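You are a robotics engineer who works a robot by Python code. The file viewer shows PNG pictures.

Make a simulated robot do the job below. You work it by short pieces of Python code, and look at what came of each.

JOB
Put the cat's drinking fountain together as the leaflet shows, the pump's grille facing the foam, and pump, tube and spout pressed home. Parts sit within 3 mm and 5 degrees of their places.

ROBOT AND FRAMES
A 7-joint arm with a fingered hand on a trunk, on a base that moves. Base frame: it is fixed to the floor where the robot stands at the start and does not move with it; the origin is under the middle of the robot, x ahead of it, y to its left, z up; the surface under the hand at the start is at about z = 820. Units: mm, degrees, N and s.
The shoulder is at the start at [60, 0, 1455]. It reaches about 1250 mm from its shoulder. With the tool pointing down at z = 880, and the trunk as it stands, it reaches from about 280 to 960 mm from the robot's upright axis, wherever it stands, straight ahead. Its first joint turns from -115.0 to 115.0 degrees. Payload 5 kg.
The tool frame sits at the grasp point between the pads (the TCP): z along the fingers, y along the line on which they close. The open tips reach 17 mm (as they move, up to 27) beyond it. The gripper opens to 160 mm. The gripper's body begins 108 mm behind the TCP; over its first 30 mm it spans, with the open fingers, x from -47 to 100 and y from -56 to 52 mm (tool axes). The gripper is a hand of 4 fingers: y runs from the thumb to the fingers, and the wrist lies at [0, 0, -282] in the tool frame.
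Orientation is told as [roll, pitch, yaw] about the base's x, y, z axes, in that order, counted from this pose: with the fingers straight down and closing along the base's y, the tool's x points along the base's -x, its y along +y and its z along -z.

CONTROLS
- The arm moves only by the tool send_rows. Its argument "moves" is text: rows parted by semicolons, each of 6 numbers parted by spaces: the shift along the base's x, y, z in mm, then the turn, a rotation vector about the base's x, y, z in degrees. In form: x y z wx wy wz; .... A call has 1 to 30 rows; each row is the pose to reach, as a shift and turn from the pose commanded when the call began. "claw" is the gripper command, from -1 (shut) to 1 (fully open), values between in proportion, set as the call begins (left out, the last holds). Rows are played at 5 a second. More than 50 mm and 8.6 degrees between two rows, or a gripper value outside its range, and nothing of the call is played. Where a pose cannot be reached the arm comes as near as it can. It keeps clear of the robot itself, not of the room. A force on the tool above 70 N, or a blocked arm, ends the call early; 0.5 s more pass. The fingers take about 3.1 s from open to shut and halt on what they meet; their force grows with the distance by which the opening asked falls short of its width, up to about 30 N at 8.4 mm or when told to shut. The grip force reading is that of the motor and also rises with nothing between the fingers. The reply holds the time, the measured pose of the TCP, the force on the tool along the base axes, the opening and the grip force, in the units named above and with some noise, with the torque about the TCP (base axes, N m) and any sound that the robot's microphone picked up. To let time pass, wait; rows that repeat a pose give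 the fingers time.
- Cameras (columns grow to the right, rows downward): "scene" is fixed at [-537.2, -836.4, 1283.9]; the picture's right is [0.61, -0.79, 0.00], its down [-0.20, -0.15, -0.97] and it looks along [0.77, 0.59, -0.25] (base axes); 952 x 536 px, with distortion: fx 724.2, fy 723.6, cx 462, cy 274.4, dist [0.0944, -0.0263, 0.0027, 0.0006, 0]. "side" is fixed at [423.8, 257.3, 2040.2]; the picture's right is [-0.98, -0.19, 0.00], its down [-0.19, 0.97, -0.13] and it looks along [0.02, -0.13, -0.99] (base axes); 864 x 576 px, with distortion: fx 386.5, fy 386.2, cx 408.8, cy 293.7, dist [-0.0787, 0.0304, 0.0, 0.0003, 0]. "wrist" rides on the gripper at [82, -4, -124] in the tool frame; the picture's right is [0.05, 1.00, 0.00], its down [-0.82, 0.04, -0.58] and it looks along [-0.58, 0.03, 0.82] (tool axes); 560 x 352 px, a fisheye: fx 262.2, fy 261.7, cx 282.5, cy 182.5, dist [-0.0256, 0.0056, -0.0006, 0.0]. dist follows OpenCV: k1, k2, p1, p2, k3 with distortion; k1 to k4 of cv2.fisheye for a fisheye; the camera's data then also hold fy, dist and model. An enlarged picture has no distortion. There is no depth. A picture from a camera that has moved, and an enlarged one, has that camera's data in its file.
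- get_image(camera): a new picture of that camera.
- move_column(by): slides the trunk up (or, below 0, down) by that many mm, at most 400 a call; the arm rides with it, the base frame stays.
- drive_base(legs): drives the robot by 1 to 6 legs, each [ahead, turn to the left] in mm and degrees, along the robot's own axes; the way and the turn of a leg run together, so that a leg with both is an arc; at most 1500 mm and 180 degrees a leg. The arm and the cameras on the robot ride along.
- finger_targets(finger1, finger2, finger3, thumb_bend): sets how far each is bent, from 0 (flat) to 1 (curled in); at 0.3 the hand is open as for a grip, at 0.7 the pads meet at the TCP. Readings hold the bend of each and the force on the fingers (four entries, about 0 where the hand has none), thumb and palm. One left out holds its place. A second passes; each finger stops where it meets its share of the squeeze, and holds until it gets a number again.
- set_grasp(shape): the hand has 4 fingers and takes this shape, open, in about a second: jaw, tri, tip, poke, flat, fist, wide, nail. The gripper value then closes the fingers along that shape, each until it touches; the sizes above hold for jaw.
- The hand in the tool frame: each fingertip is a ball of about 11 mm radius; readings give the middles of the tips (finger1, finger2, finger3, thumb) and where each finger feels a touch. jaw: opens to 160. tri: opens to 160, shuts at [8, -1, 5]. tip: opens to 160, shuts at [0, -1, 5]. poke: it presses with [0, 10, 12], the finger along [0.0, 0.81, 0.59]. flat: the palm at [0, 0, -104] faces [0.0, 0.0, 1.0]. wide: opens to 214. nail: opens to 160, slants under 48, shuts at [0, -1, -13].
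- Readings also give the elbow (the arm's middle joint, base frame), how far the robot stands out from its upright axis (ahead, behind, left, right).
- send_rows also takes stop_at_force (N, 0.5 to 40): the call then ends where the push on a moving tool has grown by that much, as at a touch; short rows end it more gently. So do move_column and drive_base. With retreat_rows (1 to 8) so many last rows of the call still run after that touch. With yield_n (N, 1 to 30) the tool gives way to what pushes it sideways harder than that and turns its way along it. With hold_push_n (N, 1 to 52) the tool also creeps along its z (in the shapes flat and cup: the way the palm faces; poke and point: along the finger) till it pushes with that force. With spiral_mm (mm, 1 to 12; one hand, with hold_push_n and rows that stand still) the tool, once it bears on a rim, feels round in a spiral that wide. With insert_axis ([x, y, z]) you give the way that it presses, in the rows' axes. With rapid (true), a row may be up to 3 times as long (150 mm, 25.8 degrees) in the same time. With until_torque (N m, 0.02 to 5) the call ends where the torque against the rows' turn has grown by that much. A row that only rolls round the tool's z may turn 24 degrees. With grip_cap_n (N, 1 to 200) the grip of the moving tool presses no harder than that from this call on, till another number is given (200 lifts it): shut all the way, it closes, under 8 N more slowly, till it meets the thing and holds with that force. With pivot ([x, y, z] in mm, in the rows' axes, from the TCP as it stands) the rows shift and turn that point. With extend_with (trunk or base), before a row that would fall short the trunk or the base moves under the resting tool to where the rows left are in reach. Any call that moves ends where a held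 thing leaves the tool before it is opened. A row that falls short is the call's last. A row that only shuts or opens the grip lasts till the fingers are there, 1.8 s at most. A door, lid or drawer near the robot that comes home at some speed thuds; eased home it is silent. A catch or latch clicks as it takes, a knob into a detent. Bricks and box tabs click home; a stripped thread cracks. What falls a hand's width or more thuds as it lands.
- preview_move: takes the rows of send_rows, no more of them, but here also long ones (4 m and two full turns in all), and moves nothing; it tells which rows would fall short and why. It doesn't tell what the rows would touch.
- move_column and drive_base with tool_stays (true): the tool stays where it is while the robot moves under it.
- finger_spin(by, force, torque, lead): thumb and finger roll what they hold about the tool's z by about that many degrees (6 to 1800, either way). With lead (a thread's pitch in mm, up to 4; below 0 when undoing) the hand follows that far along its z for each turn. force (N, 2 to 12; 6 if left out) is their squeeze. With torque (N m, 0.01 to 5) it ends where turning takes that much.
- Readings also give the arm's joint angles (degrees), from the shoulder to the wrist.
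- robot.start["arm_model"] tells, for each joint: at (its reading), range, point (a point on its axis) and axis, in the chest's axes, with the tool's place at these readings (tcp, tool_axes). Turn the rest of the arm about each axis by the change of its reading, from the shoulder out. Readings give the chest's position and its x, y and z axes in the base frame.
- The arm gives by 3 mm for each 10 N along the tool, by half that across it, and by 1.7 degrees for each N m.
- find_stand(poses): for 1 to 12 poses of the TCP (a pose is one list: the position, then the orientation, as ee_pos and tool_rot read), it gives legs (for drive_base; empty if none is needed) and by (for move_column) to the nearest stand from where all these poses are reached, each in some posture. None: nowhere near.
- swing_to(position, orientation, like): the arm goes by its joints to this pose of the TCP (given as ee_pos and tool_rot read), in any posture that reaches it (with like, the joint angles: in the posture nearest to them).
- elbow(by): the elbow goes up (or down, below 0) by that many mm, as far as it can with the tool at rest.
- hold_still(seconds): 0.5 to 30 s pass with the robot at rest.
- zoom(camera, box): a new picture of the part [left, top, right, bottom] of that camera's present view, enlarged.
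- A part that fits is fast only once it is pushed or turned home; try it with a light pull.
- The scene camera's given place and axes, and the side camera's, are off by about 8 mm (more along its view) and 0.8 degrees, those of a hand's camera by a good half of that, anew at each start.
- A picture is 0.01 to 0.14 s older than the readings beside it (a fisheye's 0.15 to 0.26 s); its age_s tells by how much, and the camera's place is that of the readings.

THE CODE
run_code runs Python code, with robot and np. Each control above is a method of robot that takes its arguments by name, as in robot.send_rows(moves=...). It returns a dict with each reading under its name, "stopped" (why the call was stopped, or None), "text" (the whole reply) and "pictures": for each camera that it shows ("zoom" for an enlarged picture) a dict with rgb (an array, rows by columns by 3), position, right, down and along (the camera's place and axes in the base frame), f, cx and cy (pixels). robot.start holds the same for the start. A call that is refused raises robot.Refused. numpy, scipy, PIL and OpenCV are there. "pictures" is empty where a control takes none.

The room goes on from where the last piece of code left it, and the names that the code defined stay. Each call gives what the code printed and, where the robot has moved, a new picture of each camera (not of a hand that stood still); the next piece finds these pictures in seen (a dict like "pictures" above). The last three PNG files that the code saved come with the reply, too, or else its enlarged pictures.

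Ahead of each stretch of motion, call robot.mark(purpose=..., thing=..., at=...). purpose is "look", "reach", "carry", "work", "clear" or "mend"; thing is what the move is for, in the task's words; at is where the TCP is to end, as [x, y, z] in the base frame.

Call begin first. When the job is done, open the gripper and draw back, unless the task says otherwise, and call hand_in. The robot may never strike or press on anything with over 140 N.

Request:
begin()

```text
The code runs in /workdir/runs/start0.
time_s: 0.0
ee_pos: [439.2, -403.7, 1071.5]
tool_rot: [0.0, 0.1, 0.0]
wrist_force: [0.5, -0.3, 0.3]
ft_torque: [0.01, 0.0, 0.01]
opening: 160.0
gripper_force: 0.0
shape: jaw
bend: [0.3, 0.3, 0.3, 0.3]
finger forces: [0.0, 0.1, 0.1, 0.0, 0.0, 0.0]
fingertips: [[30.8, 90.0, 6.9], [0.0, 90.6, 7.0], [-29.8, 90.7, 7.5], [0.4, -92.0, 4.1]]
joint angles: [53.8, 44.6, 8.2, 119.2, -19.3, 17.5, -119.4]
elbow: [290.3, -303.0, 1781.0]
trunk travel left (down, up): [-810.0, 180.0]
robot x, y, heading: [-1.6, 3.8, -0.0]
stands out: [504.0, 310.0, 350.0, 511.0]
chest position: [-0.1, -0.8, 1454.8]
chest axes: [[1.0, 0.0, -0.0001], [0.0, 1.0, 0.0001], [0.0001, -0.0001, 1.0]]
at 0 s; pictures: scene, wrist, side
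```

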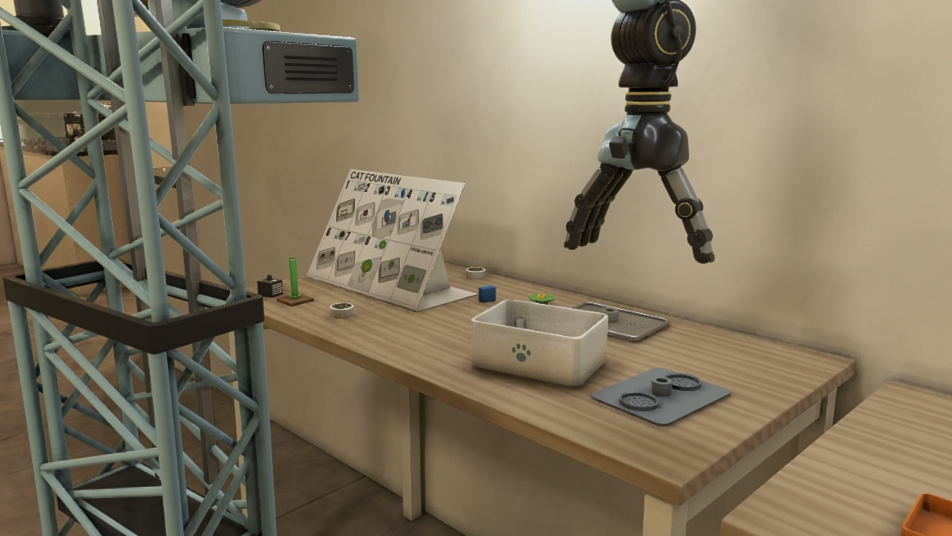

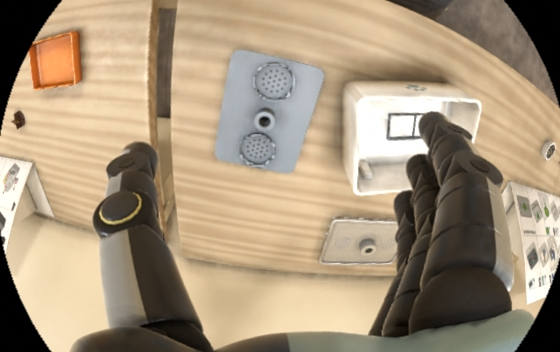

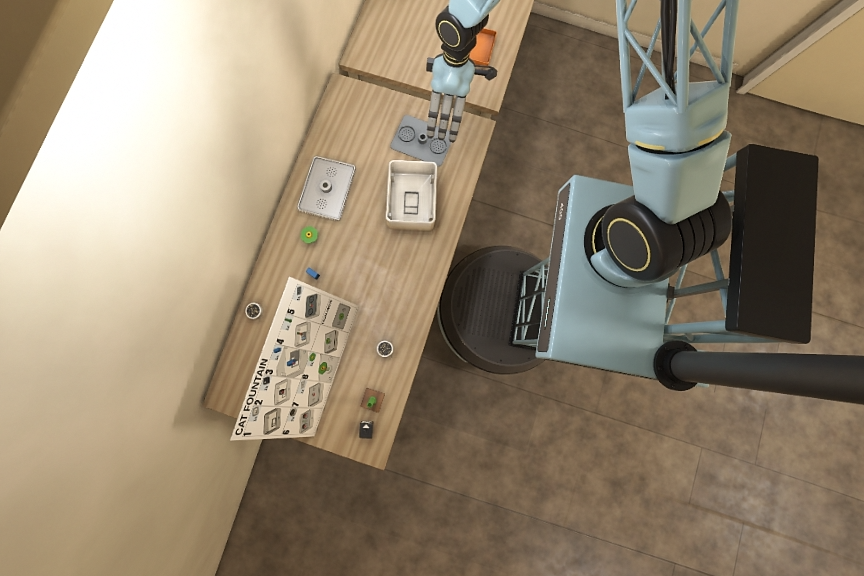

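```python
from PIL import Image
import cv2, json
def save(p,name): Image.fromarray(p['rgb']).save(name)
print(robot.start.keys())
r=robot.zoom(camera='scene',box=[300,160,480,320]); 
print(r['text']); print({k:(v if k!='rgb' else v.shape) for k,v in r['pictures']['zoom'].items()})
save(r['pictures']['zoom'],'a.png')
r=robot.zoom(camera='side',box=[220,270,380,450]); 
Image.fromarray(r['pictures']['zoom']['rgb']).rotate(-90,expand=True).save('b.png')
print(robot.start['arm_model'])
```

```text
dict_keys(['stopped', 'text', 'time_s', 'ee_pos', 'tool_rot', 'wrist_force', 'ft_torque', 'opening', 'gripper_force', 'shape', 'bend', 'finger forces', 'fingertips', 'joint angles', 'elbow', 'trunk travel left (down, up)', 'robot x, y, heading', 'stands out', 'chest position', 'chest axes', 'pictures', 'arm_model'])
3.35 times; it has an f, cx and cy of its own
{'position': array([-537.2, -836.4, 1283.9]), 'right': array([ 0.6091, -0.7931,  0.    ]), 'down': array([-0.1963, -0.1508, -0.9689]), 'along': array([ 0.7684,  0.5902, -0.2476]), 'f': 2429.4, 'cx': 716.2, 'cy': 383.6, 'age_s': 0.03, 'rgb': (537, 952, 3)}
{'at': [53.76, 44.56, 8.2, 119.16, -19.31, 17.5, -119.43], 'range': [[-112.0, 112.0], [-18.0, 155.0], [-147.0, 147.0], [2.0, 147.0], [-164.0, 164.0], [-115.0, 115.0], [-172.0, 172.0]], 'point': [[59.9, 0.2, -99.9], [59.9, 0.2, 0.1], [122.0, -84.5, 106.8], [290.0, -303.2, 325.8], [355.5, -356.5, 197.5], [437.8, -402.6, -101.3], [437.8, -402.6, -171.3]], 'axis': [[0.0001, -0.0001, -1.0], [0.8065, 0.5912, 0.0], [0.4148, -0.5658, 0.7126], [0.7381, 0.6672, 0.1001], [0.2625, -0.1474, -0.9536], [0.4912, 0.8711, 0.0006], [0.0006, 0.0004, -1.0]], 'slides': [False, False, False, False, False, False, False], 'tcp': [437.9, -402.5, -383.1], 'tool_axes': [[-1.0, -0.0002, -0.0006], [-0.0002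, 1.0, 0.0004], [0.0006, 0.0004, -1.0]]}
at 0 s; pictures: a.png, b.png
```

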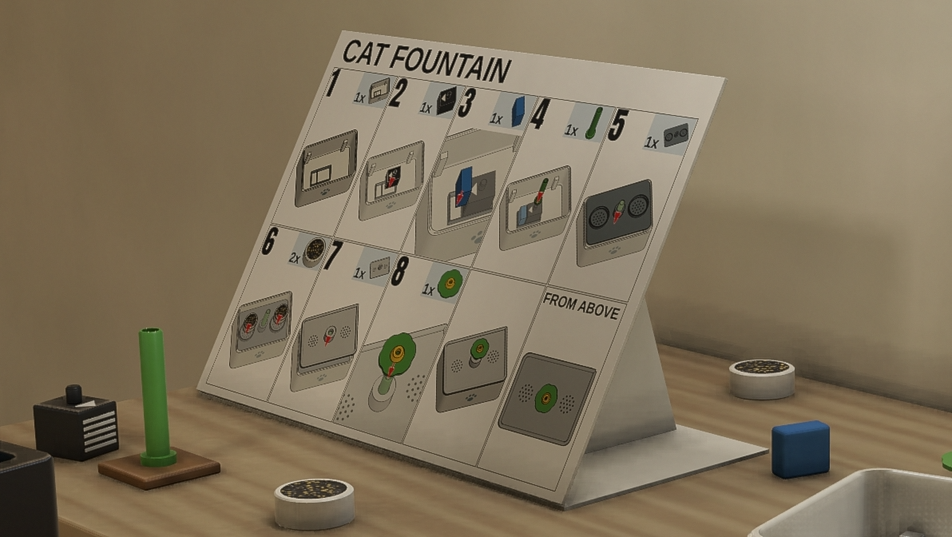

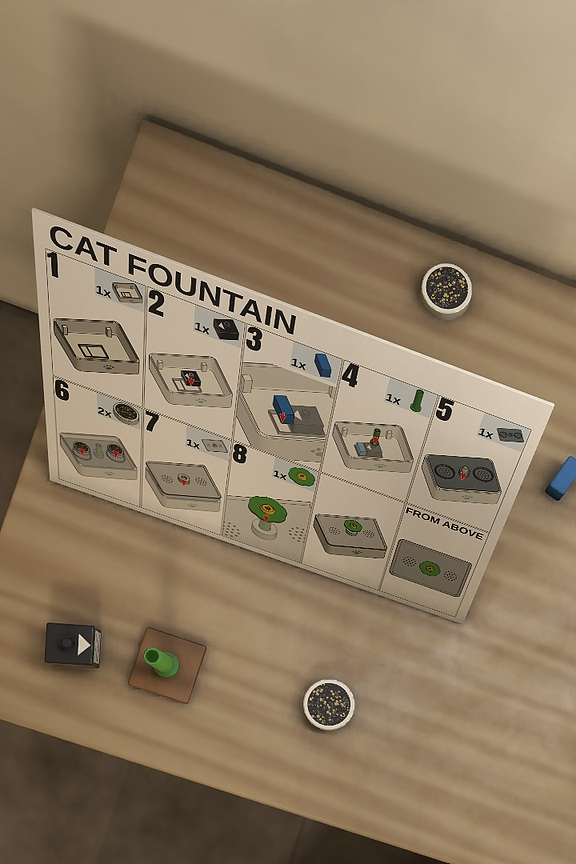

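```python
r=robot.zoom(camera='scene',box=[320,170,470,250]); save(r['pictures']['zoom'],'a.png'); print(r['text'])
r=robot.zoom(camera='scene',box=[300,220,450,310]); save(r['pictures']['zoom'],'b.png')
r=robot.zoom(camera='side',box=[235,350,345,445]); print(r['text'])
Image.fromarray(r['pictures']['zoom']['rgb']).rotate(-90,expand=True).resize((1000,1500),Image.LANCZOS).save('c.png')
```

```text
6.37 times; it has an f, cx and cy of its own
5.83 times; it has an f, cx and cy of its own
at 0 s; pictures: a.png, b.png, c.png
```

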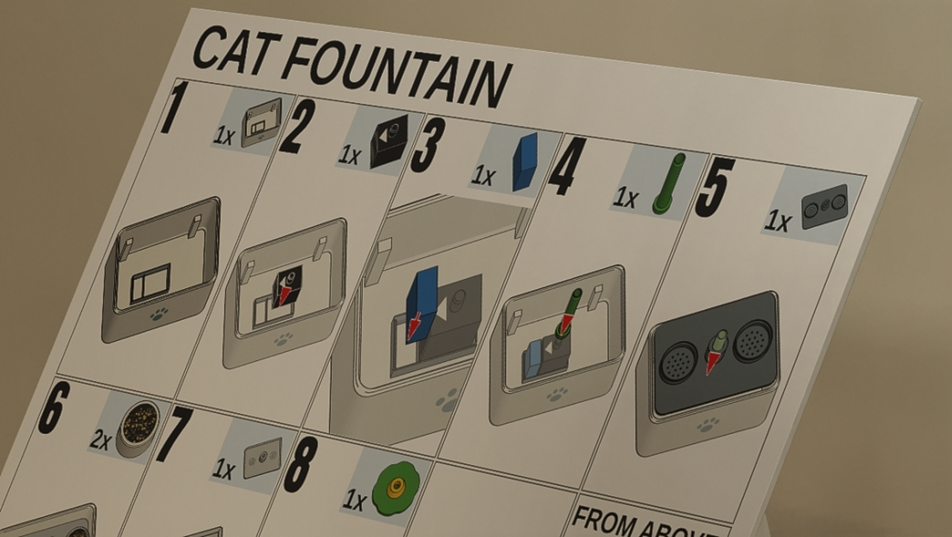

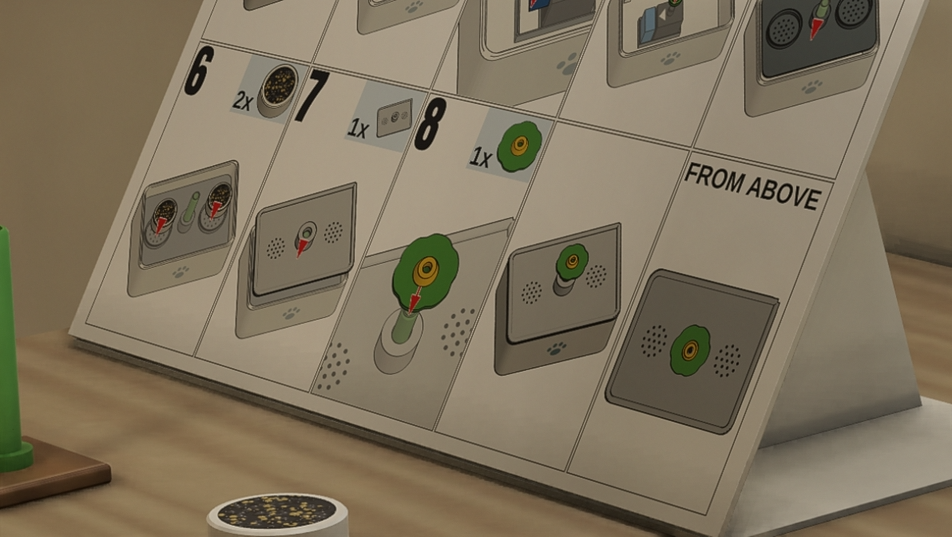

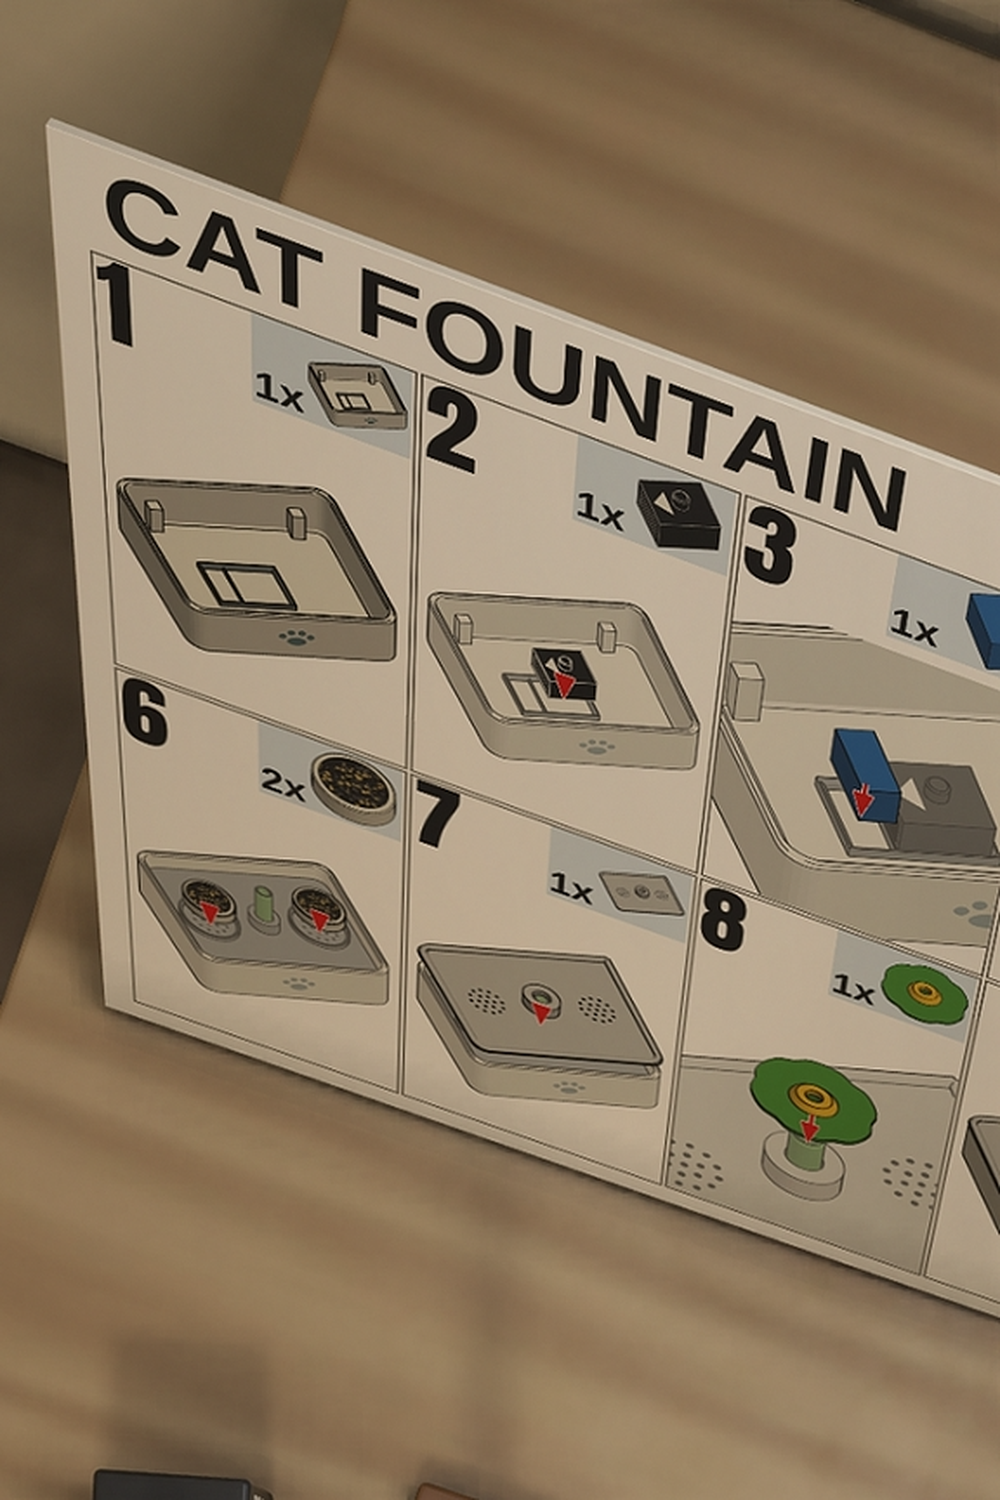

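```python
Z={}
def zoom(cam,box,name=None,key=None):
    r=robot.zoom(camera=cam,box=box); p=r['pictures']['zoom']
    if name: save(p,name)
    if key: Z[key]=p
    return p
zoom('side',[360,145,470,240],'a.png','s_basin')
zoom('scene',[460,280,620,395],'b.png','c_basin')
zoom('scene',[580,350,740,435],'c.png','c_tray')
```

```text
at 0 s; pictures: a.png, b.png, c.png
```

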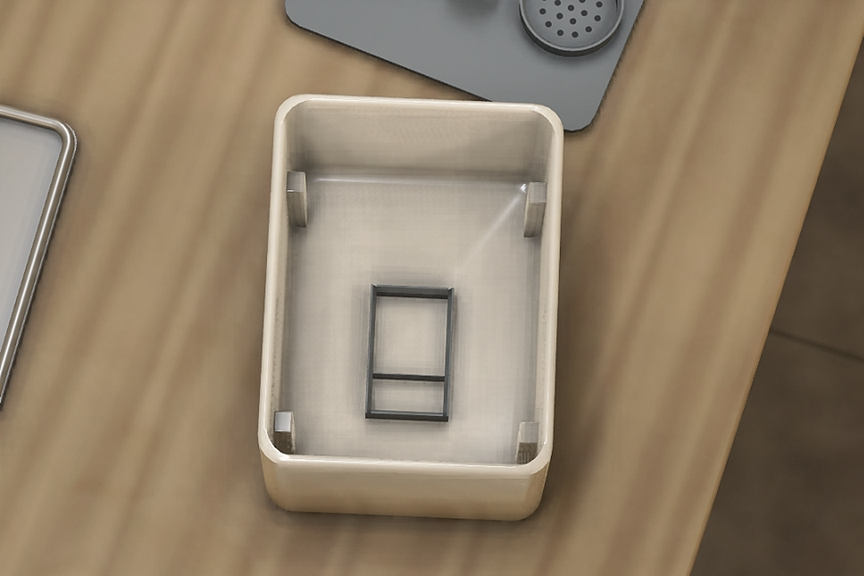

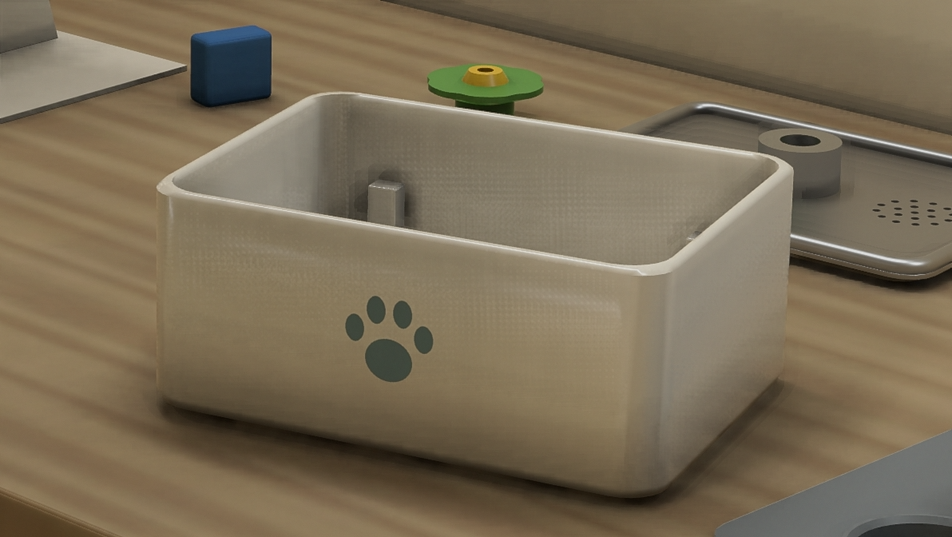

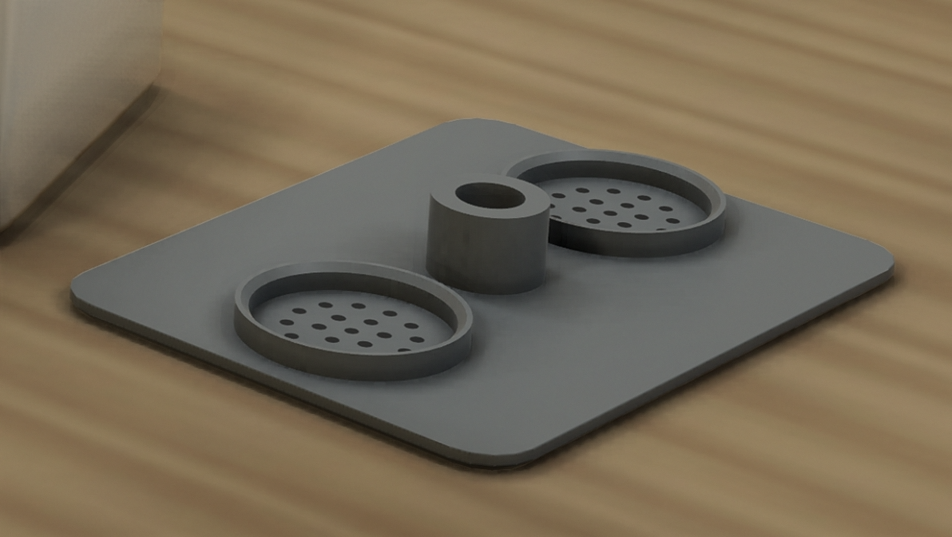

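```python
zoom('side',[270,145,380,290],'a.png','s_lid')
zoom('scene',[460,250,680,350],'b.png','c_lid')
zoom('scene',[245,245,375,325],'c.png','c_pump')
```

```text
at 0 s; pictures: a.png, b.png, c.png
```

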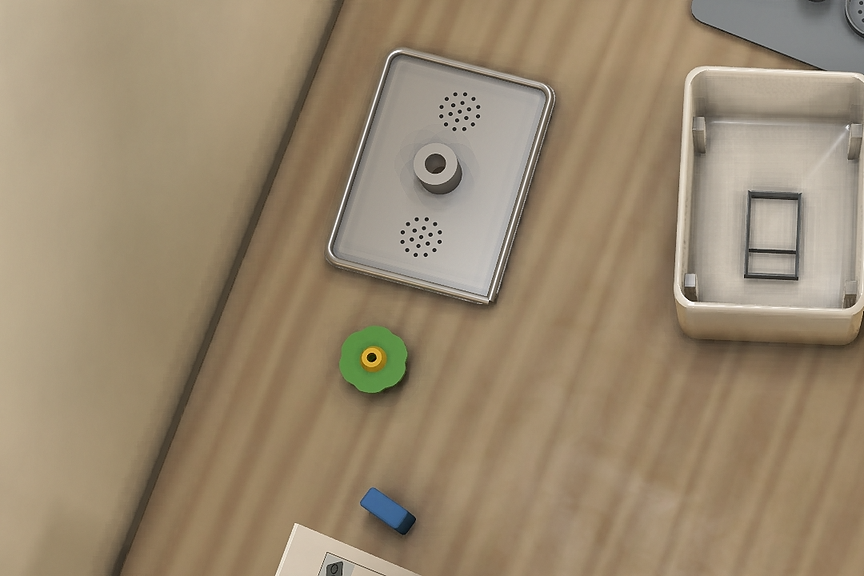

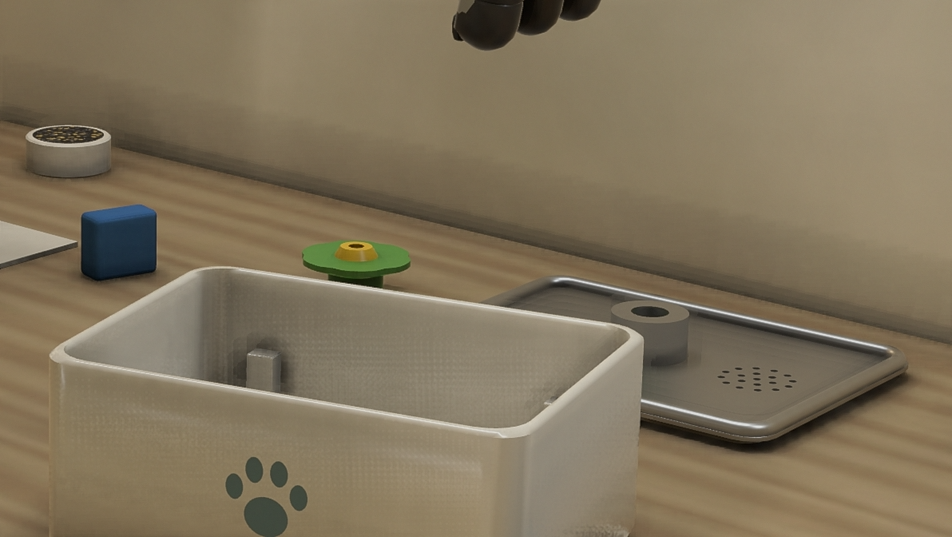

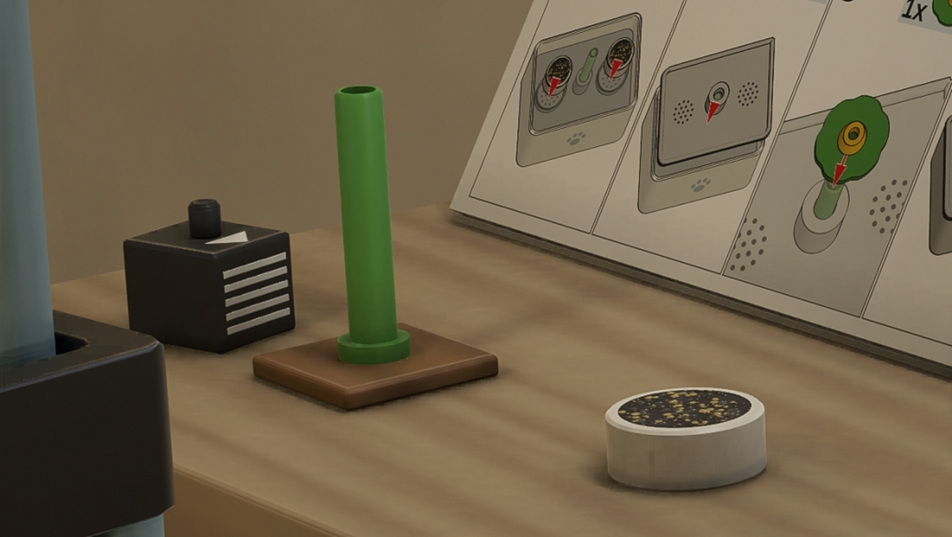

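```python
zoom('side',[285,150,365,225],'a.png','s_lid2')
zoom('side',[340,380,410,445],'b.png','s_pump')
zoom('side',[380,105,470,175],'c.png','s_tray')
for k in Z: print(k,{a:b for a,b in Z[k].items() if a!='rgb'})
for k,p in robot.start['pictures'].items(): print(k,{a:b for a,b in p.items() if a!='rgb'})
```

```text
s_basin {'position': array([ 423.8,  257.3, 2040.2]), 'right': array([-0.9823, -0.1873,  0.    ]), 'down': array([-0.1857,  0.9742, -0.128 ]), 'along': array([ 0.024 , -0.1258, -0.9918]), 'f': 2295.3, 'cx': 394.7, 'cy': 895.5, 'age_s': 0.041}
c_basin {'position': array([-537.2, -836.4, 1283.9]), 'right': array([ 0.6091, -0.7931,  0.    ]), 'down': array([-0.1963, -0.1508, -0.9689]), 'along': array([ 0.7684,  0.5902, -0.2476]), 'f': 3385.9, 'cx': 113.1, 'cy': -25.7, 'age_s': 0.03}
c_tray {'position': array([-537.2, -836.4, 1283.9]), 'right': array([ 0.6091, -0.7931,  0.    ]), 'down': array([-0.1963, -0.1508, -0.9689]), 'along': array([ 0.7684,  0.5902, -0.2476]), 'f': 4396.7, 'cx': -710.3, 'cy': -440.6, 'age_s': 0.03}
s_lid {'position': array([ 423.8,  257.3, 2040.2]), 'right': array([-0.9823, -0.1873,  0.    ]), 'down': array([-0.1857,  0.9742, -0.128 ]), 'along': array([ 0.024 , -0.1258, -0.9918]), 'f': 1501.1, 'cx': 763.1, 'cy': 590.1, 'age_s': 0.041}
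c_lid {'position': array([-537.2, -836.4, 1283.9]), 'right': array([ 0.6091, -0.7931,  0.    ]), 'down': array([-0.1963, -0.1508, -0.9689]), 'along': array([ 0.7684,  0.5902, -0.2476]), 'f': 3160.2, 'cx': 8.8, 'cy': 156.6, 'age_s': 0.03}
c_pump {'position': array([-537.2, -836.4, 1283.9]), 'right': array([ 0.6091, -0.7931,  0.    ]), 'down': array([-0.1963, -0.1508, -0.9689]), 'along': array([ 0.7684,  0.5902, -0.2476]), 'f': 4861.2, 'cx': 1490.1, 'cy': 197.6, 'age_s': 0.03}
s_lid2 {'position': array([ 423.8,  257.3, 2040.2]), 'right': array([-0.9823, -0.1873,  0.    ]), 'down': array([-0.1857,  0.9742, -0.128 ]), 'along': array([ 0.024 , -0.1258, -0.9918]), 'f': 2875.8, 'cx': 1064.8, 'cy': 1089.3, 'age_s': 0.041}
s_pump {'position': array([ 423.8,  257.3, 2040.2]), 'right': array([-0.9823, -0.1873,  0.    ]), 'down': array([-0.1857,  0.9742, -0.128 ]), 'along': array([ 0.024 , -0.1258, -0.9918]), 'f': 3329.4, 'cx': 727.6, 'cy': -747.1, 'age_s': 0.041}
s_tray {'position': array([ 423.8,  257.3, 2040.2]), 'right': array([-0.9823, -0.1873,  0.    ]), 'down': array([-0.1857,  0.9742, -0.128 ]), 'along': array([ 0.024 , -0.1258, -0.9918]), 'f': 3055.8, 'cx': 301.2, 'cy': 1522.2, 'age_s': 0.041}
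scene {'position': array([-537.2, -836.4, 1283.9]), 'right': array([ 0.6091, -0.7931,  0.    ]), 'down': array([-0.1963, -0.1508, -0.9689]), 'along': array([ 0.7684,  0.5902, -0.2476]), 'f': 724.2, 'cx': 462.0, 'cy': 274.4, 'fy': 723.6, 'dist': array([ 0.0944, -0.0263,  0.0027,  0.0006,  0.    ]), 'model': 'radial', 'age_s': 0.03}
wrist {'position': array([ 355.3, -406.6, 1195.8]), 'right': array([-5.030e-02,  9.988e-01, -1.000e-04]), 'down': array([0.8144, 0.0411, 0.5788]), 'along': array([ 0.5781,  0.029 , -0.8155]), 'f': 262.2, 'cx': 282.5, 'cy': 182.5, 'fy': 261.7, 'dist': array([-0.0256,  0.0056, -0.0006,  0.    ]), 'model': 'fisheye', 'age_s': 0.199}
side {'position': array([ 423.8,  257.3, 2040.2]), 'right': array([-0.9823, -0.1873,  0.    ]), 'down': array([-0.1857,  0.9742, -0.128 ]), 'along': array([ 0.024 , -0.1258, -0.9918]), 'f': 386.5, 'cx': 408.8, 'cy': 293.7, 'fy': 386.2, 'dist': array([-0.0787,  0.0304,  0.    ,  0.0003,  0.    ]), 'model': 'radial', 'age_s': 0.041}
at 0 s; pictures: a.png, b.png, c.png
```

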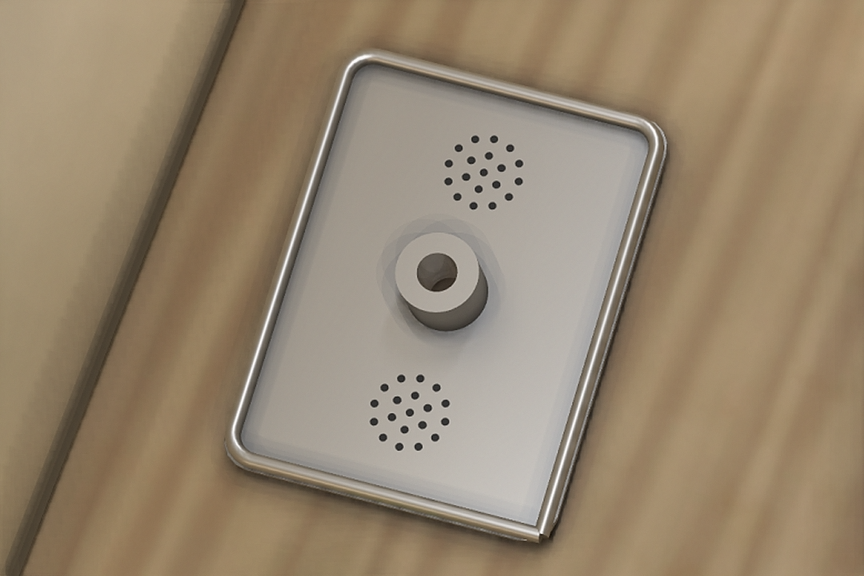

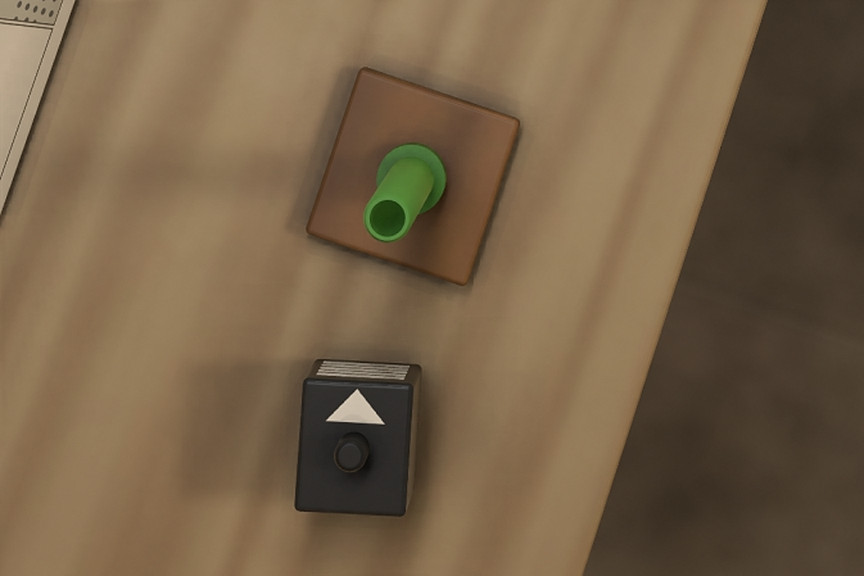

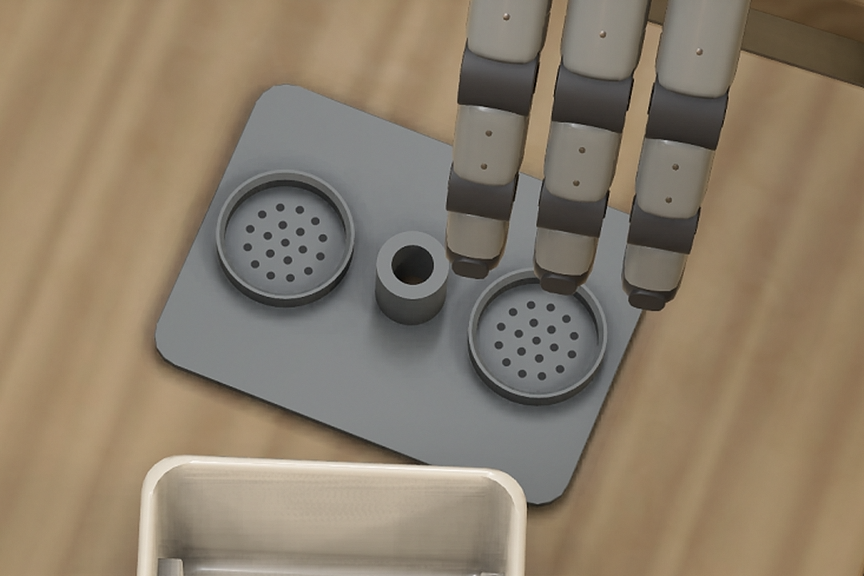

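```python
zoom('wrist',[200,40,340,185],'a.png','w0_tray')
zoom('wrist',[330,70,490,205],'b.png','w0_basin')
zoom('wrist',[305,200,415,280],'c.png','w0_lid')
for k in ['w0_tray','w0_basin','w0_lid']: print(k,{a:b for a,b in Z[k].items() if a!='rgb'},Z[k]['rgb'].shape)
```

```text
w0_tray {'position': array([ 355.3, -406.6, 1195.8]), 'right': array([-5.030e-02,  9.988e-01, -1.000e-04]), 'down': array([0.8144, 0.0411, 0.5788]), 'along': array([ 0.5781,  0.029 , -0.8155]), 'f': 864.3, 'cx': 330.5, 'cy': 551.1, 'age_s': 0.199} (560, 560, 3)
w0_basin {'position': array([ 355.3, -406.6, 1195.8]), 'right': array([-5.030e-02,  9.988e-01, -1.000e-04]), 'down': array([0.8144, 0.0411, 0.5788]), 'along': array([ 0.5781,  0.029 , -0.8155]), 'f': 581.5, 'cx': -107.0, 'cy': 428.2, 'age_s': 0.199} (560, 560, 3)
w0_lid {'position': array([ 355.3, -406.6, 1195.8]), 'right': array([-5.030e-02,  9.988e-01, -1.000e-04]), 'down': array([0.8144, 0.0411, 0.5788]), 'along': array([ 0.5781,  0.029 , -0.8155]), 'f': 1107.2, 'cx': -95.4, 'cy': 1.2, 'age_s': 0.199} (560, 560, 3)
at 0 s; pictures: a.png, b.png, c.png
```

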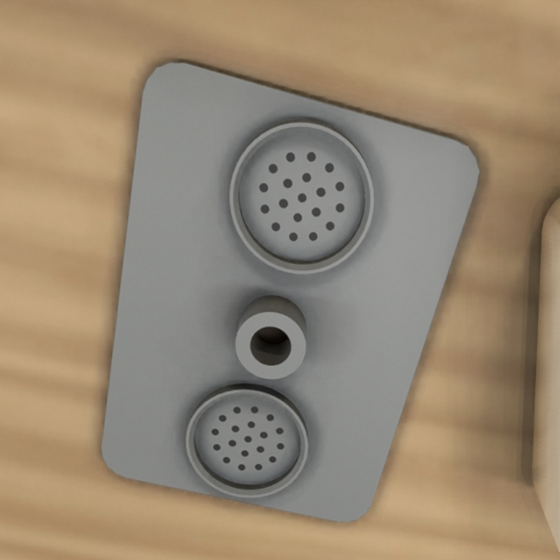

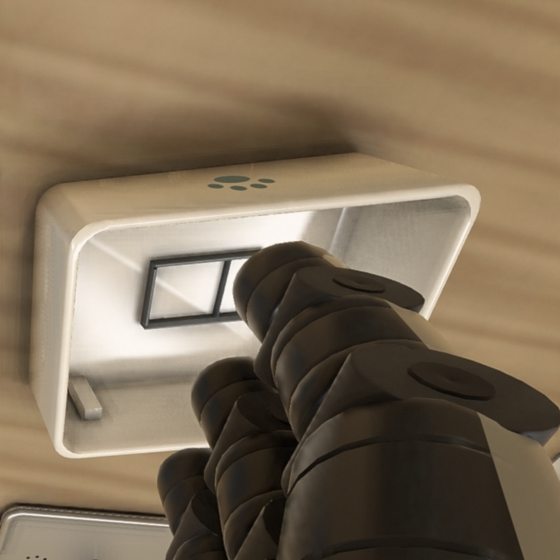

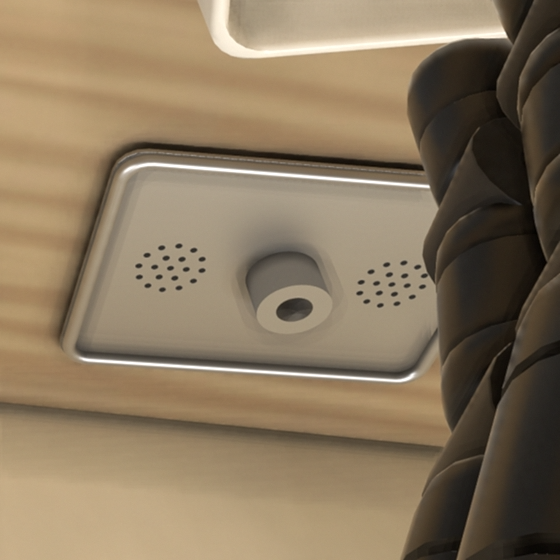

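```python
from scipy.spatial.transform import Rotation as Rot
from scipy.optimize import least_squares
np.set_printoptions(precision=2,suppress=True,linewidth=160)
def camR(p):
    R=np.array([p['right'],p['down'],p['along']],float).T
    U,_,Vt=np.linalg.svd(R); return U@Vt
def ray0(p,u,v):
    d=camR(p)@np.array([(u-p['cx'])/p['f'],(v-p['cy'])/p['f'],1.]); return np.array(p['position'],float),d/np.linalg.norm(d)
def tri_rays(rays):
    A=np.zeros((3,3));b=np.zeros(3)
    for o,d in rays:
        M=np.eye(3)-np.outer(d,d);A+=M;b+=M@o
    X=np.linalg.solve(A,b)
    return X,[float(np.linalg.norm(np.cross(X-o,d))) for o,d in rays]
OBS={
 'tray_boss':[('c_tray',490,196),('s_tray',412,264),('w0_tray',270.5,346)],
 'tray_near':[('c_tray',352,331),('s_tray',536,340),('w0_tray',302,198)],
 'tray_far':[('c_tray',610,213),('s_tray',285,243),('w0_tray',248,439)],
 'lid_boss':[('s_lid2',437,272),('c_lid',650,312),('w0_lid',294,309)],
 'lid_hm':[('s_lid2',483,172),('c_lid',758,378),('w0_lid',171,267)],
 'lid_hp':[('s_lid2',410,412),('w0_lid',395,284)],
 'spout':[('s_lid',371.5,357),('c_basin',485,69)],
 'tube_top':[('s_pump',385.5,218),('c_pump',358,90)],
 'nipple':[('s_pump',350,455),('c_pump',204,202)],
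 'apex':[('s_pump',357,390),('c_pump',246,241)],
}
for k,o in OBS.items():
    X,e=tri_rays([ray0(Z[a],u,v) for a,u,v in o]); print(k,X,np.round(e,1))
zoom('side',[235,250,335,330],'a.png','s_foam')
zoom('scene',[440,250,580,320],'b.png','c_foam')
zoom('scene',[550,160,730,275],'c.png','c_hand')
```

```text
tray_boss [ 505.76 -428.01  835.3 ] [3.7 1.3 4.1]
tray_near [ 448.61 -416.32  814.52] [3.8 1.9 4.3]
tray_far [ 563.01 -439.62  814.14] [3.8 1.  3.6]
lid_boss [ 788.89 -197.04  838.83] [1.1 4.9 5.8]
lid_hm [ 785.48 -254.76  817.81] [0.8 5.2 5.8]
lid_hp [ 790.15 -136.47  819.9 ] [4.1 4.1]
spout [807.28 -26.36 837.98] [1.7 1.7]
tube_top [503.07 449.33 910.7 ] [1.6 1.6]
nipple [503.19 537.66 857.68] [2. 2.]
apex [505.85 518.85 845.89] [1.9 1.9]
at 0 s; pictures: a.png, b.png, c.png
```

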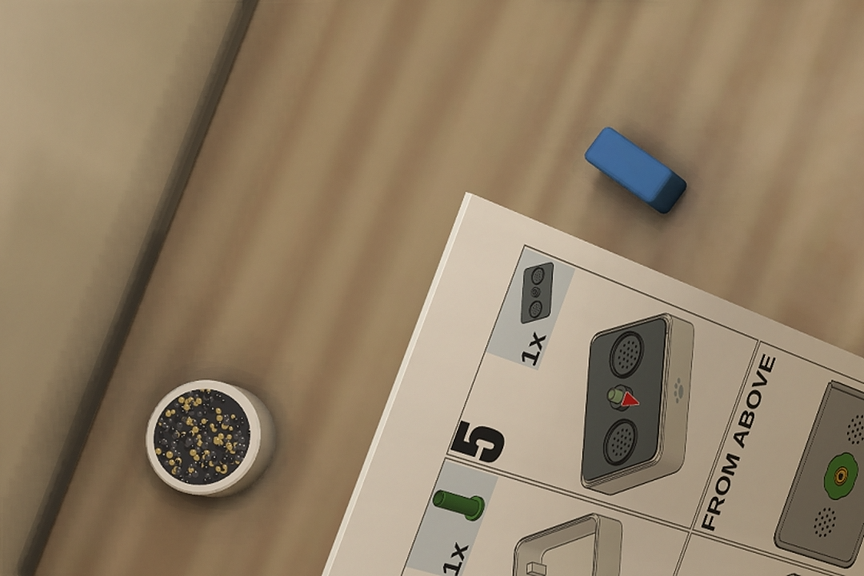

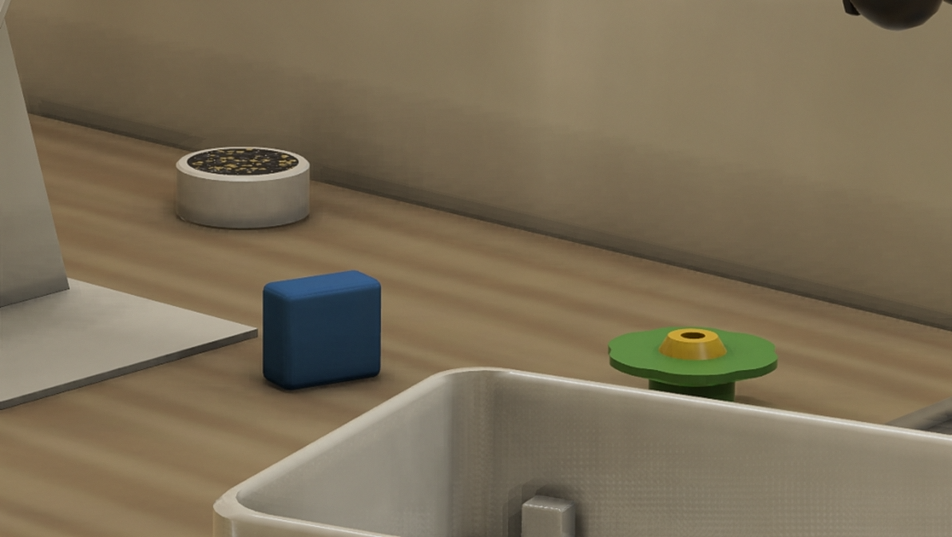

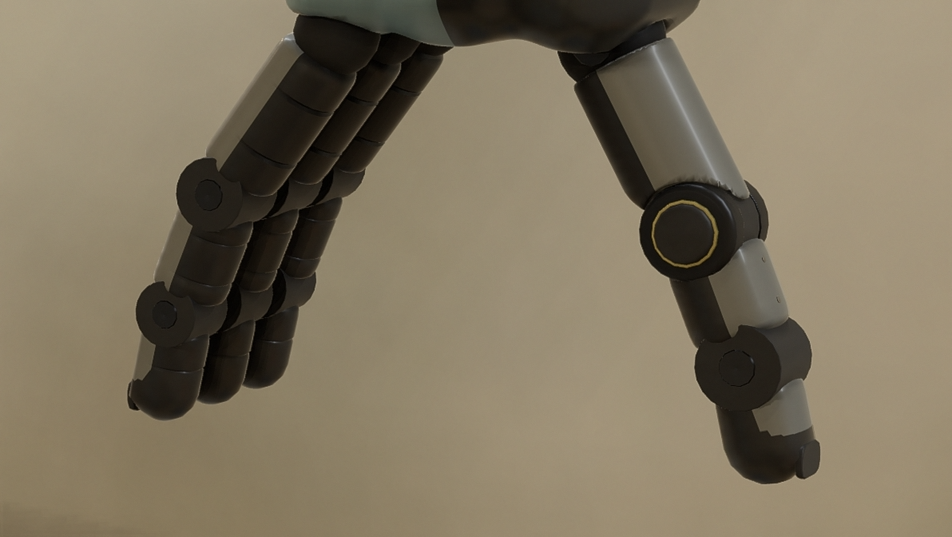

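```python
zoom('wrist',[85,120,185,220],'a.png','w0_thumb')
zoom('wrist',[380,95,490,225],'b.png','w0_fing')
zoom('side',[350,320,420,380],'c.png','s_f1')
for k in ['w0_thumb','w0_fing','s_f1','c_hand','s_foam','c_foam']: print(k,{a:b for a,b in Z[k].items() if a in('f','cx','cy')})
def toolR(rpy): return Rot.from_euler('xyz',rpy,degrees=True).as_matrix()@np.diag([-1.,1,-1])
def proj0(p,X):
    c=camR(p).T@(np.array(X,float)-p['position']); return np.array([p['cx']+p['f']*c[0]/c[2],p['cy']+p['f']*c[1]/c[2]]),p['f']*11/np.linalg.norm(c)
s=robot.start
tips=[np.array(s['ee_pos'])+toolR(s['tool_rot'])@np.array(t) for t in s['fingertips']]
for k in ['w0_thumb','w0_fing','c_hand','s_tray']:
    print(k,[proj0(Z[k],t) for t in tips])
```

```text
w0_thumb {'f': 944.7, 'cx': 930.2, 'cy': 340.3}
w0_fing {'f': 792.0, 'cx': -311.0, 'cy': 378.6}
s_f1 {'f': 3678.6, 'cx': 659.9, 'cy': -251.1}
c_hand {'f': 3385.9, 'cx': -347.7, 'cy': 534.0}
s_foam {'f': 2736.7, 'cx': 1319.7, 'cy': 314.5}
c_foam {'f': 4935.9, 'cx': 150.0, 'cy': 196.0}
w0_thumb [(array([1536.94,  146.05]), np.float64(61.39582432056362)), (array([1462.47,  317.41]), np.float64(57.18788070849041)), (array([1401.48,  448.31]), np.float64(52.57284604790382)), (array([344.91, 277.6 ]), np.float64(58.64726328740535))]
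w0_fing [(array([197.67, 215.74]), np.float64(51.47188828399109)), (array([135.24, 359.41]), np.float64(47.94411085119552)), (array([ 84.1 , 469.15]), np.float64(44.075044003323626)), (array([-801.68,  326.04]), np.float64(49.167600850666915))]
c_hand [(array([154.07, 372.22]), np.float64(33.78340869423793)), (array([198.84, 357.5 ]), np.float64(32.980598329821596)), (array([241.57, 345.21]), np.float64(32.238047219572124)), (array([745.29, 421.99]), np.float64(35.26387127482812))]
s_tray [(array([660.27, 261.85]), np.float64(29.734281935006493)), (array([570.74, 247.8 ]), np.float64(29.738768445524798)), (array([484.44, 233.58]), np.float64(29.706599081103)), (array([ 665.35, -241.82]), np.float64(27.322223061653517))]
at 0 s; pictures: a.png, b.png, c.png
```

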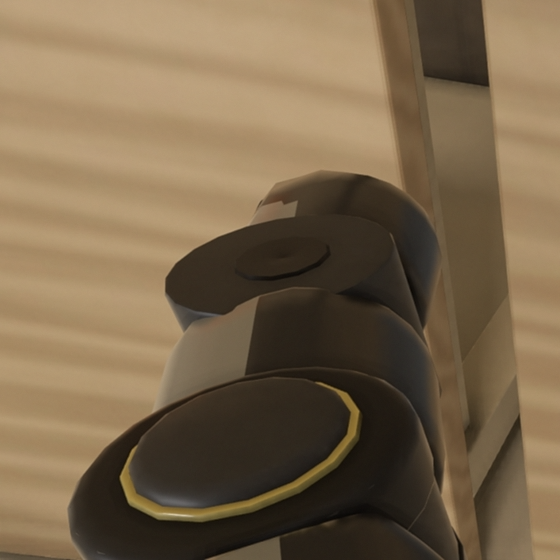

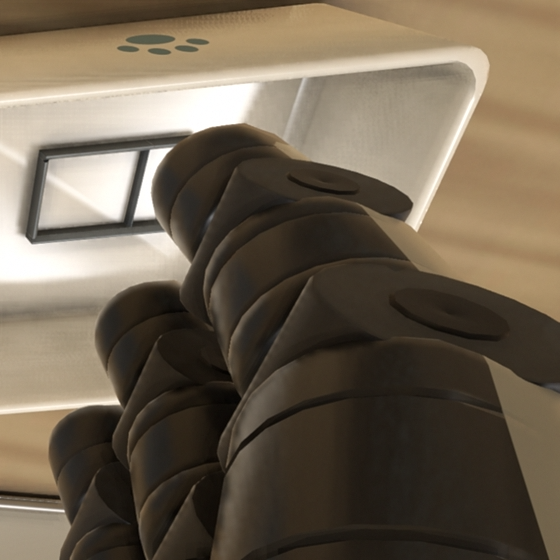

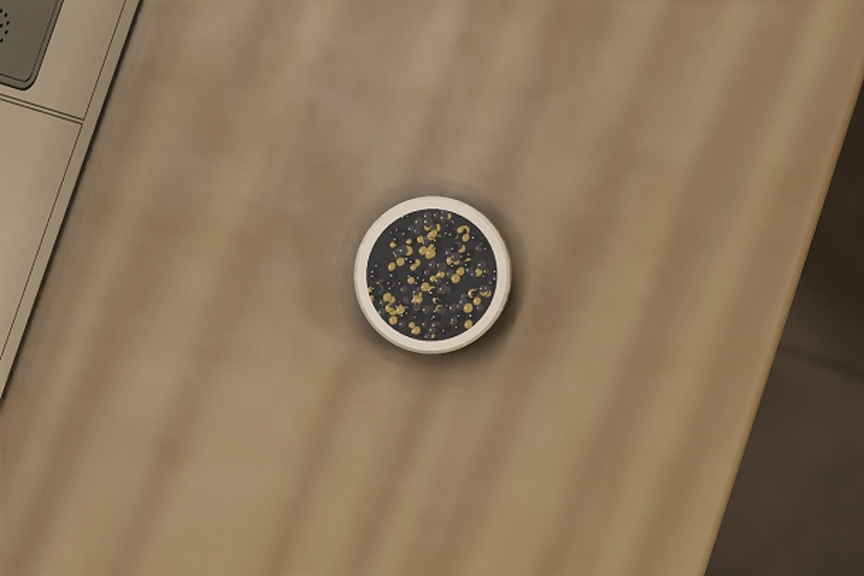

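```python
CAL={'c':np.zeros(6),'s':np.zeros(6),'w':np.zeros(6)}
def cam(key,cal=None):
    cal=cal or CAL; p=Z[key]; d=cal[key[0]]; R=camR(p)
    return np.array(p['position'],float)+R@d[:3], R@Rot.from_rotvec(np.radians(d[3:])).as_matrix()
def ray(key,u,v,cal=None):
    p=Z[key]; o,R=cam(key,cal); d=R@np.array([(u-p['cx'])/p['f'],(v-p['cy'])/p['f'],1.]); return o,d/np.linalg.norm(d)
def proj(key,X,cal=None):
    p=Z[key]; o,R=cam(key,cal); c=(np.array(X,float)-o)@R
    return np.stack([p['cx']+p['f']*c[...,0]/c[...,2],p['cy']+p['f']*c[...,1]/c[...,2]],-1)
def onz(key,u,v,z,cal=None):
    o,d=ray(key,u,v,cal); return o+d*(z-o[2])/d[2]
def tri(o): return tri_rays([ray(*a) for a in o])
OBS['f1']=[('s_f1',431.5,274.5),('c_pump',685,409)]
OBS['f2']=[('s_foam',203.5,437),('c_foam',243,161)]
OBS['spout']=[('s_lid',371.5,357),('c_foam',693,335.5)]
OBS['foam']=[('s_foam',629,164),('c_foam',322,281)]
OBS['standA']=[('s_pump',361,67),('c_pump',498,356)]
OBS['standB']=[('s_pump',521,119),('c_pump',348,389)]
OBS['frameA']=[('s_basin',372,285),('w0_fing',38,148)]
OBS['frameB']=[('s_basin',454,288),('w0_fing',38,148)]
del OBS['frameA']
SIL=[('c_hand',tips[0],[(165,420),(141,409),(194,402)]),('c_hand',tips[1],[(215,404),(241,390)]),('c_hand',tips[2],[(263,388),(286,374)]),
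     ('c_hand',tips[3],[(768,484),(731,465),(744,478)]),
     ('w0_fing',tips[0],[(152,185),(165,152),(200,130),(235,124)]),('w0_fing',tips[1],[(95,325),(110,297),(145,283)]),('w0_fing',tips[2],[(49,450),(60,422),(90,407)]),
     ('w0_thumb',tips[3],[(441,250),(425,210),(390,180),(350,171)]),
     ('s_tray',tips[0],[(622,272),(681,280)]),('s_tray',tips[1],[(534,255),(594,262)]),('s_tray',tips[2],[(446,238),(505,245)])]
SAMEZ=[('tray_near','tray_far'),('f1','f2'),('lid_hm','lid_hp'),('standA','standB')]
KNOWN={}
def BA(verbose=True,silw=1.0):
    names=list(OBS); X0=[tri(OBS[k])[0] for k in names]
    x0=np.r_[CAL['c'],CAL['s'],CAL['w'],11.5,np.ravel(X0)]
    def f(x):
        cal={'c':x[:6],'s':x[6:12],'w':x[12:18]}; r=x[18]; P=dict(zip(names,x[19:].reshape(-1,3)))
        C={}
        def ry(key,u,v):
            if key not in C: C[key]=cam(key,cal)
            o,R=C[key];p=Z[key]; d=R@np.array([(u-p['cx'])/p['f'],(v-p['cy'])/p['f'],1.]); return o,d/np.linalg.norm(d)
        res=[x[:6]/[6,6,10,.6,.6,.6],x[6:12]/[6,6,10,.6,.6,.6],x[12:18]/[4,4,5,.35,.35,.35],[(r-11.5)/1]]
        for k in names:
            for a in OBS[k]:
                o,d=ry(*a); res.append(np.cross(P[k]-o,d)/0.6)
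        for key,c,pts in SIL:
            for u,v in pts:
                o,d=ry(key,u,v); res.append([silw*(np.linalg.norm(np.cross(c-o,d))-r)/1.5])
        for a,b in SAMEZ: res.append([(P[a][2]-P[b][2])/0.3])
        for k,(idx,val,sd) in KNOWN.items(): res.append((P[k][idx]-val)/sd)
        return np.concatenate([np.atleast_1d(q) for q in res])
    s=least_squares(f,x0,loss='soft_l1'); x=s.x
    CAL.update({'c':x[:6],'s':x[6:12],'w':x[12:18]})
    PT=dict(zip(names,x[19:].reshape(-1,3)))
    if verbose:
        print(CAL,'r',x[18],'cost',s.cost)
        for k in names: print(k,PT[k],np.round(tri(OBS[k])[1],1))
        for key,c,pts in SIL: print(key,[round(float(np.linalg.norm(np.cross(c-ray(key,u,v)[0],ray(key,u,v)[1]))),1) for u,v in pts])
    return PT
PT=BA()
```

```text
{'c': array([  1.82, -11.06,   0.86,  -0.35,  -0.28,  -0.21]), 's': array([ 1.16,  3.49,  0.5 ,  0.3 ,  0.21, -0.3 ]), 'w': array([-3.17,  4.54,  1.46, -0.02, -0.04,  0.11])} r 10.758478037366102 cost 9.68856742592595
tray_boss [ 504.36 -428.22  843.1 ] [0.1 0.1 0.1]
tray_near [ 447.94 -416.86  822.08] [0.1 0.2 0.3]
tray_far [ 560.92 -439.68  822.1 ] [0.1 0.4 0.3]
lid_boss [ 785.39 -198.3   843.73] [0.1 0.3 0.4]
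lid_hm [ 781.69 -255.82  823.53] [0.2 0.3 0.2]
lid_hp [ 788.67 -140.44  823.55] [0.2 0.2]
spout [800.4  -26.01 841.73] [0.3 0.3]
tube_top [495.14 446.56 912.3 ] [0.2 0.2]
nipple [494.65 534.26 858.96] [0.2 0.2]
apex [497.35 515.45 847.34] [0. 0.]
f1 [487.72 283.46 832.77] [0.1 0.1]
f2 [921.26 248.56 832.81] [0.2 0.2]
foam [760.32  95.11 847.9 ] [0. 0.]
standA [520.54 412.06 819.49] [0.1 0.1]
standB [461.09 418.89 819.59] [0.1 0.1]
frameB [ 480.49 -238.4   828.76] [0.6 0.6]
c_hand [10.4, 10.5, 10.0]
c_hand [10.4, 11.3]
c_hand [10.0, 11.6]
c_hand [12.5, 10.2, 11.2]
w0_fing [10.6, 11.1, 10.6, 10.5]
w0_fing [11.0, 11.3, 10.5]
w0_fing [10.8, 10.2, 9.4]
w0_thumb [11.4, 11.2, 11.8, 12.1]
s_tray [10.1, 10.3]
s_tray [9.8, 10.8]
s_tray [10.6, 9.7]
at 0 s; pictures: none, as the robot has not moved
```

```python
def grid(keys,name,scale=1):
    ims=[Z[k]['rgb'] for k in keys]; H=max(i.shape[0] for i in ims)
    im=np.hstack([np.pad(i,((0,H-i.shape[0]),(0,0),(0,0))) for i in ims]); Image.fromarray(im).save(name)
zoom('scene',[620,330,880,520],'a.png','c_tab')
zoom('side',[320,50,510,140],'b.png','s_tab')
zoom('scene',[200,230,440,340],'c.png','c_tab2')
```

```text
at 0 s; pictures: a.png, b.png, c.png
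```

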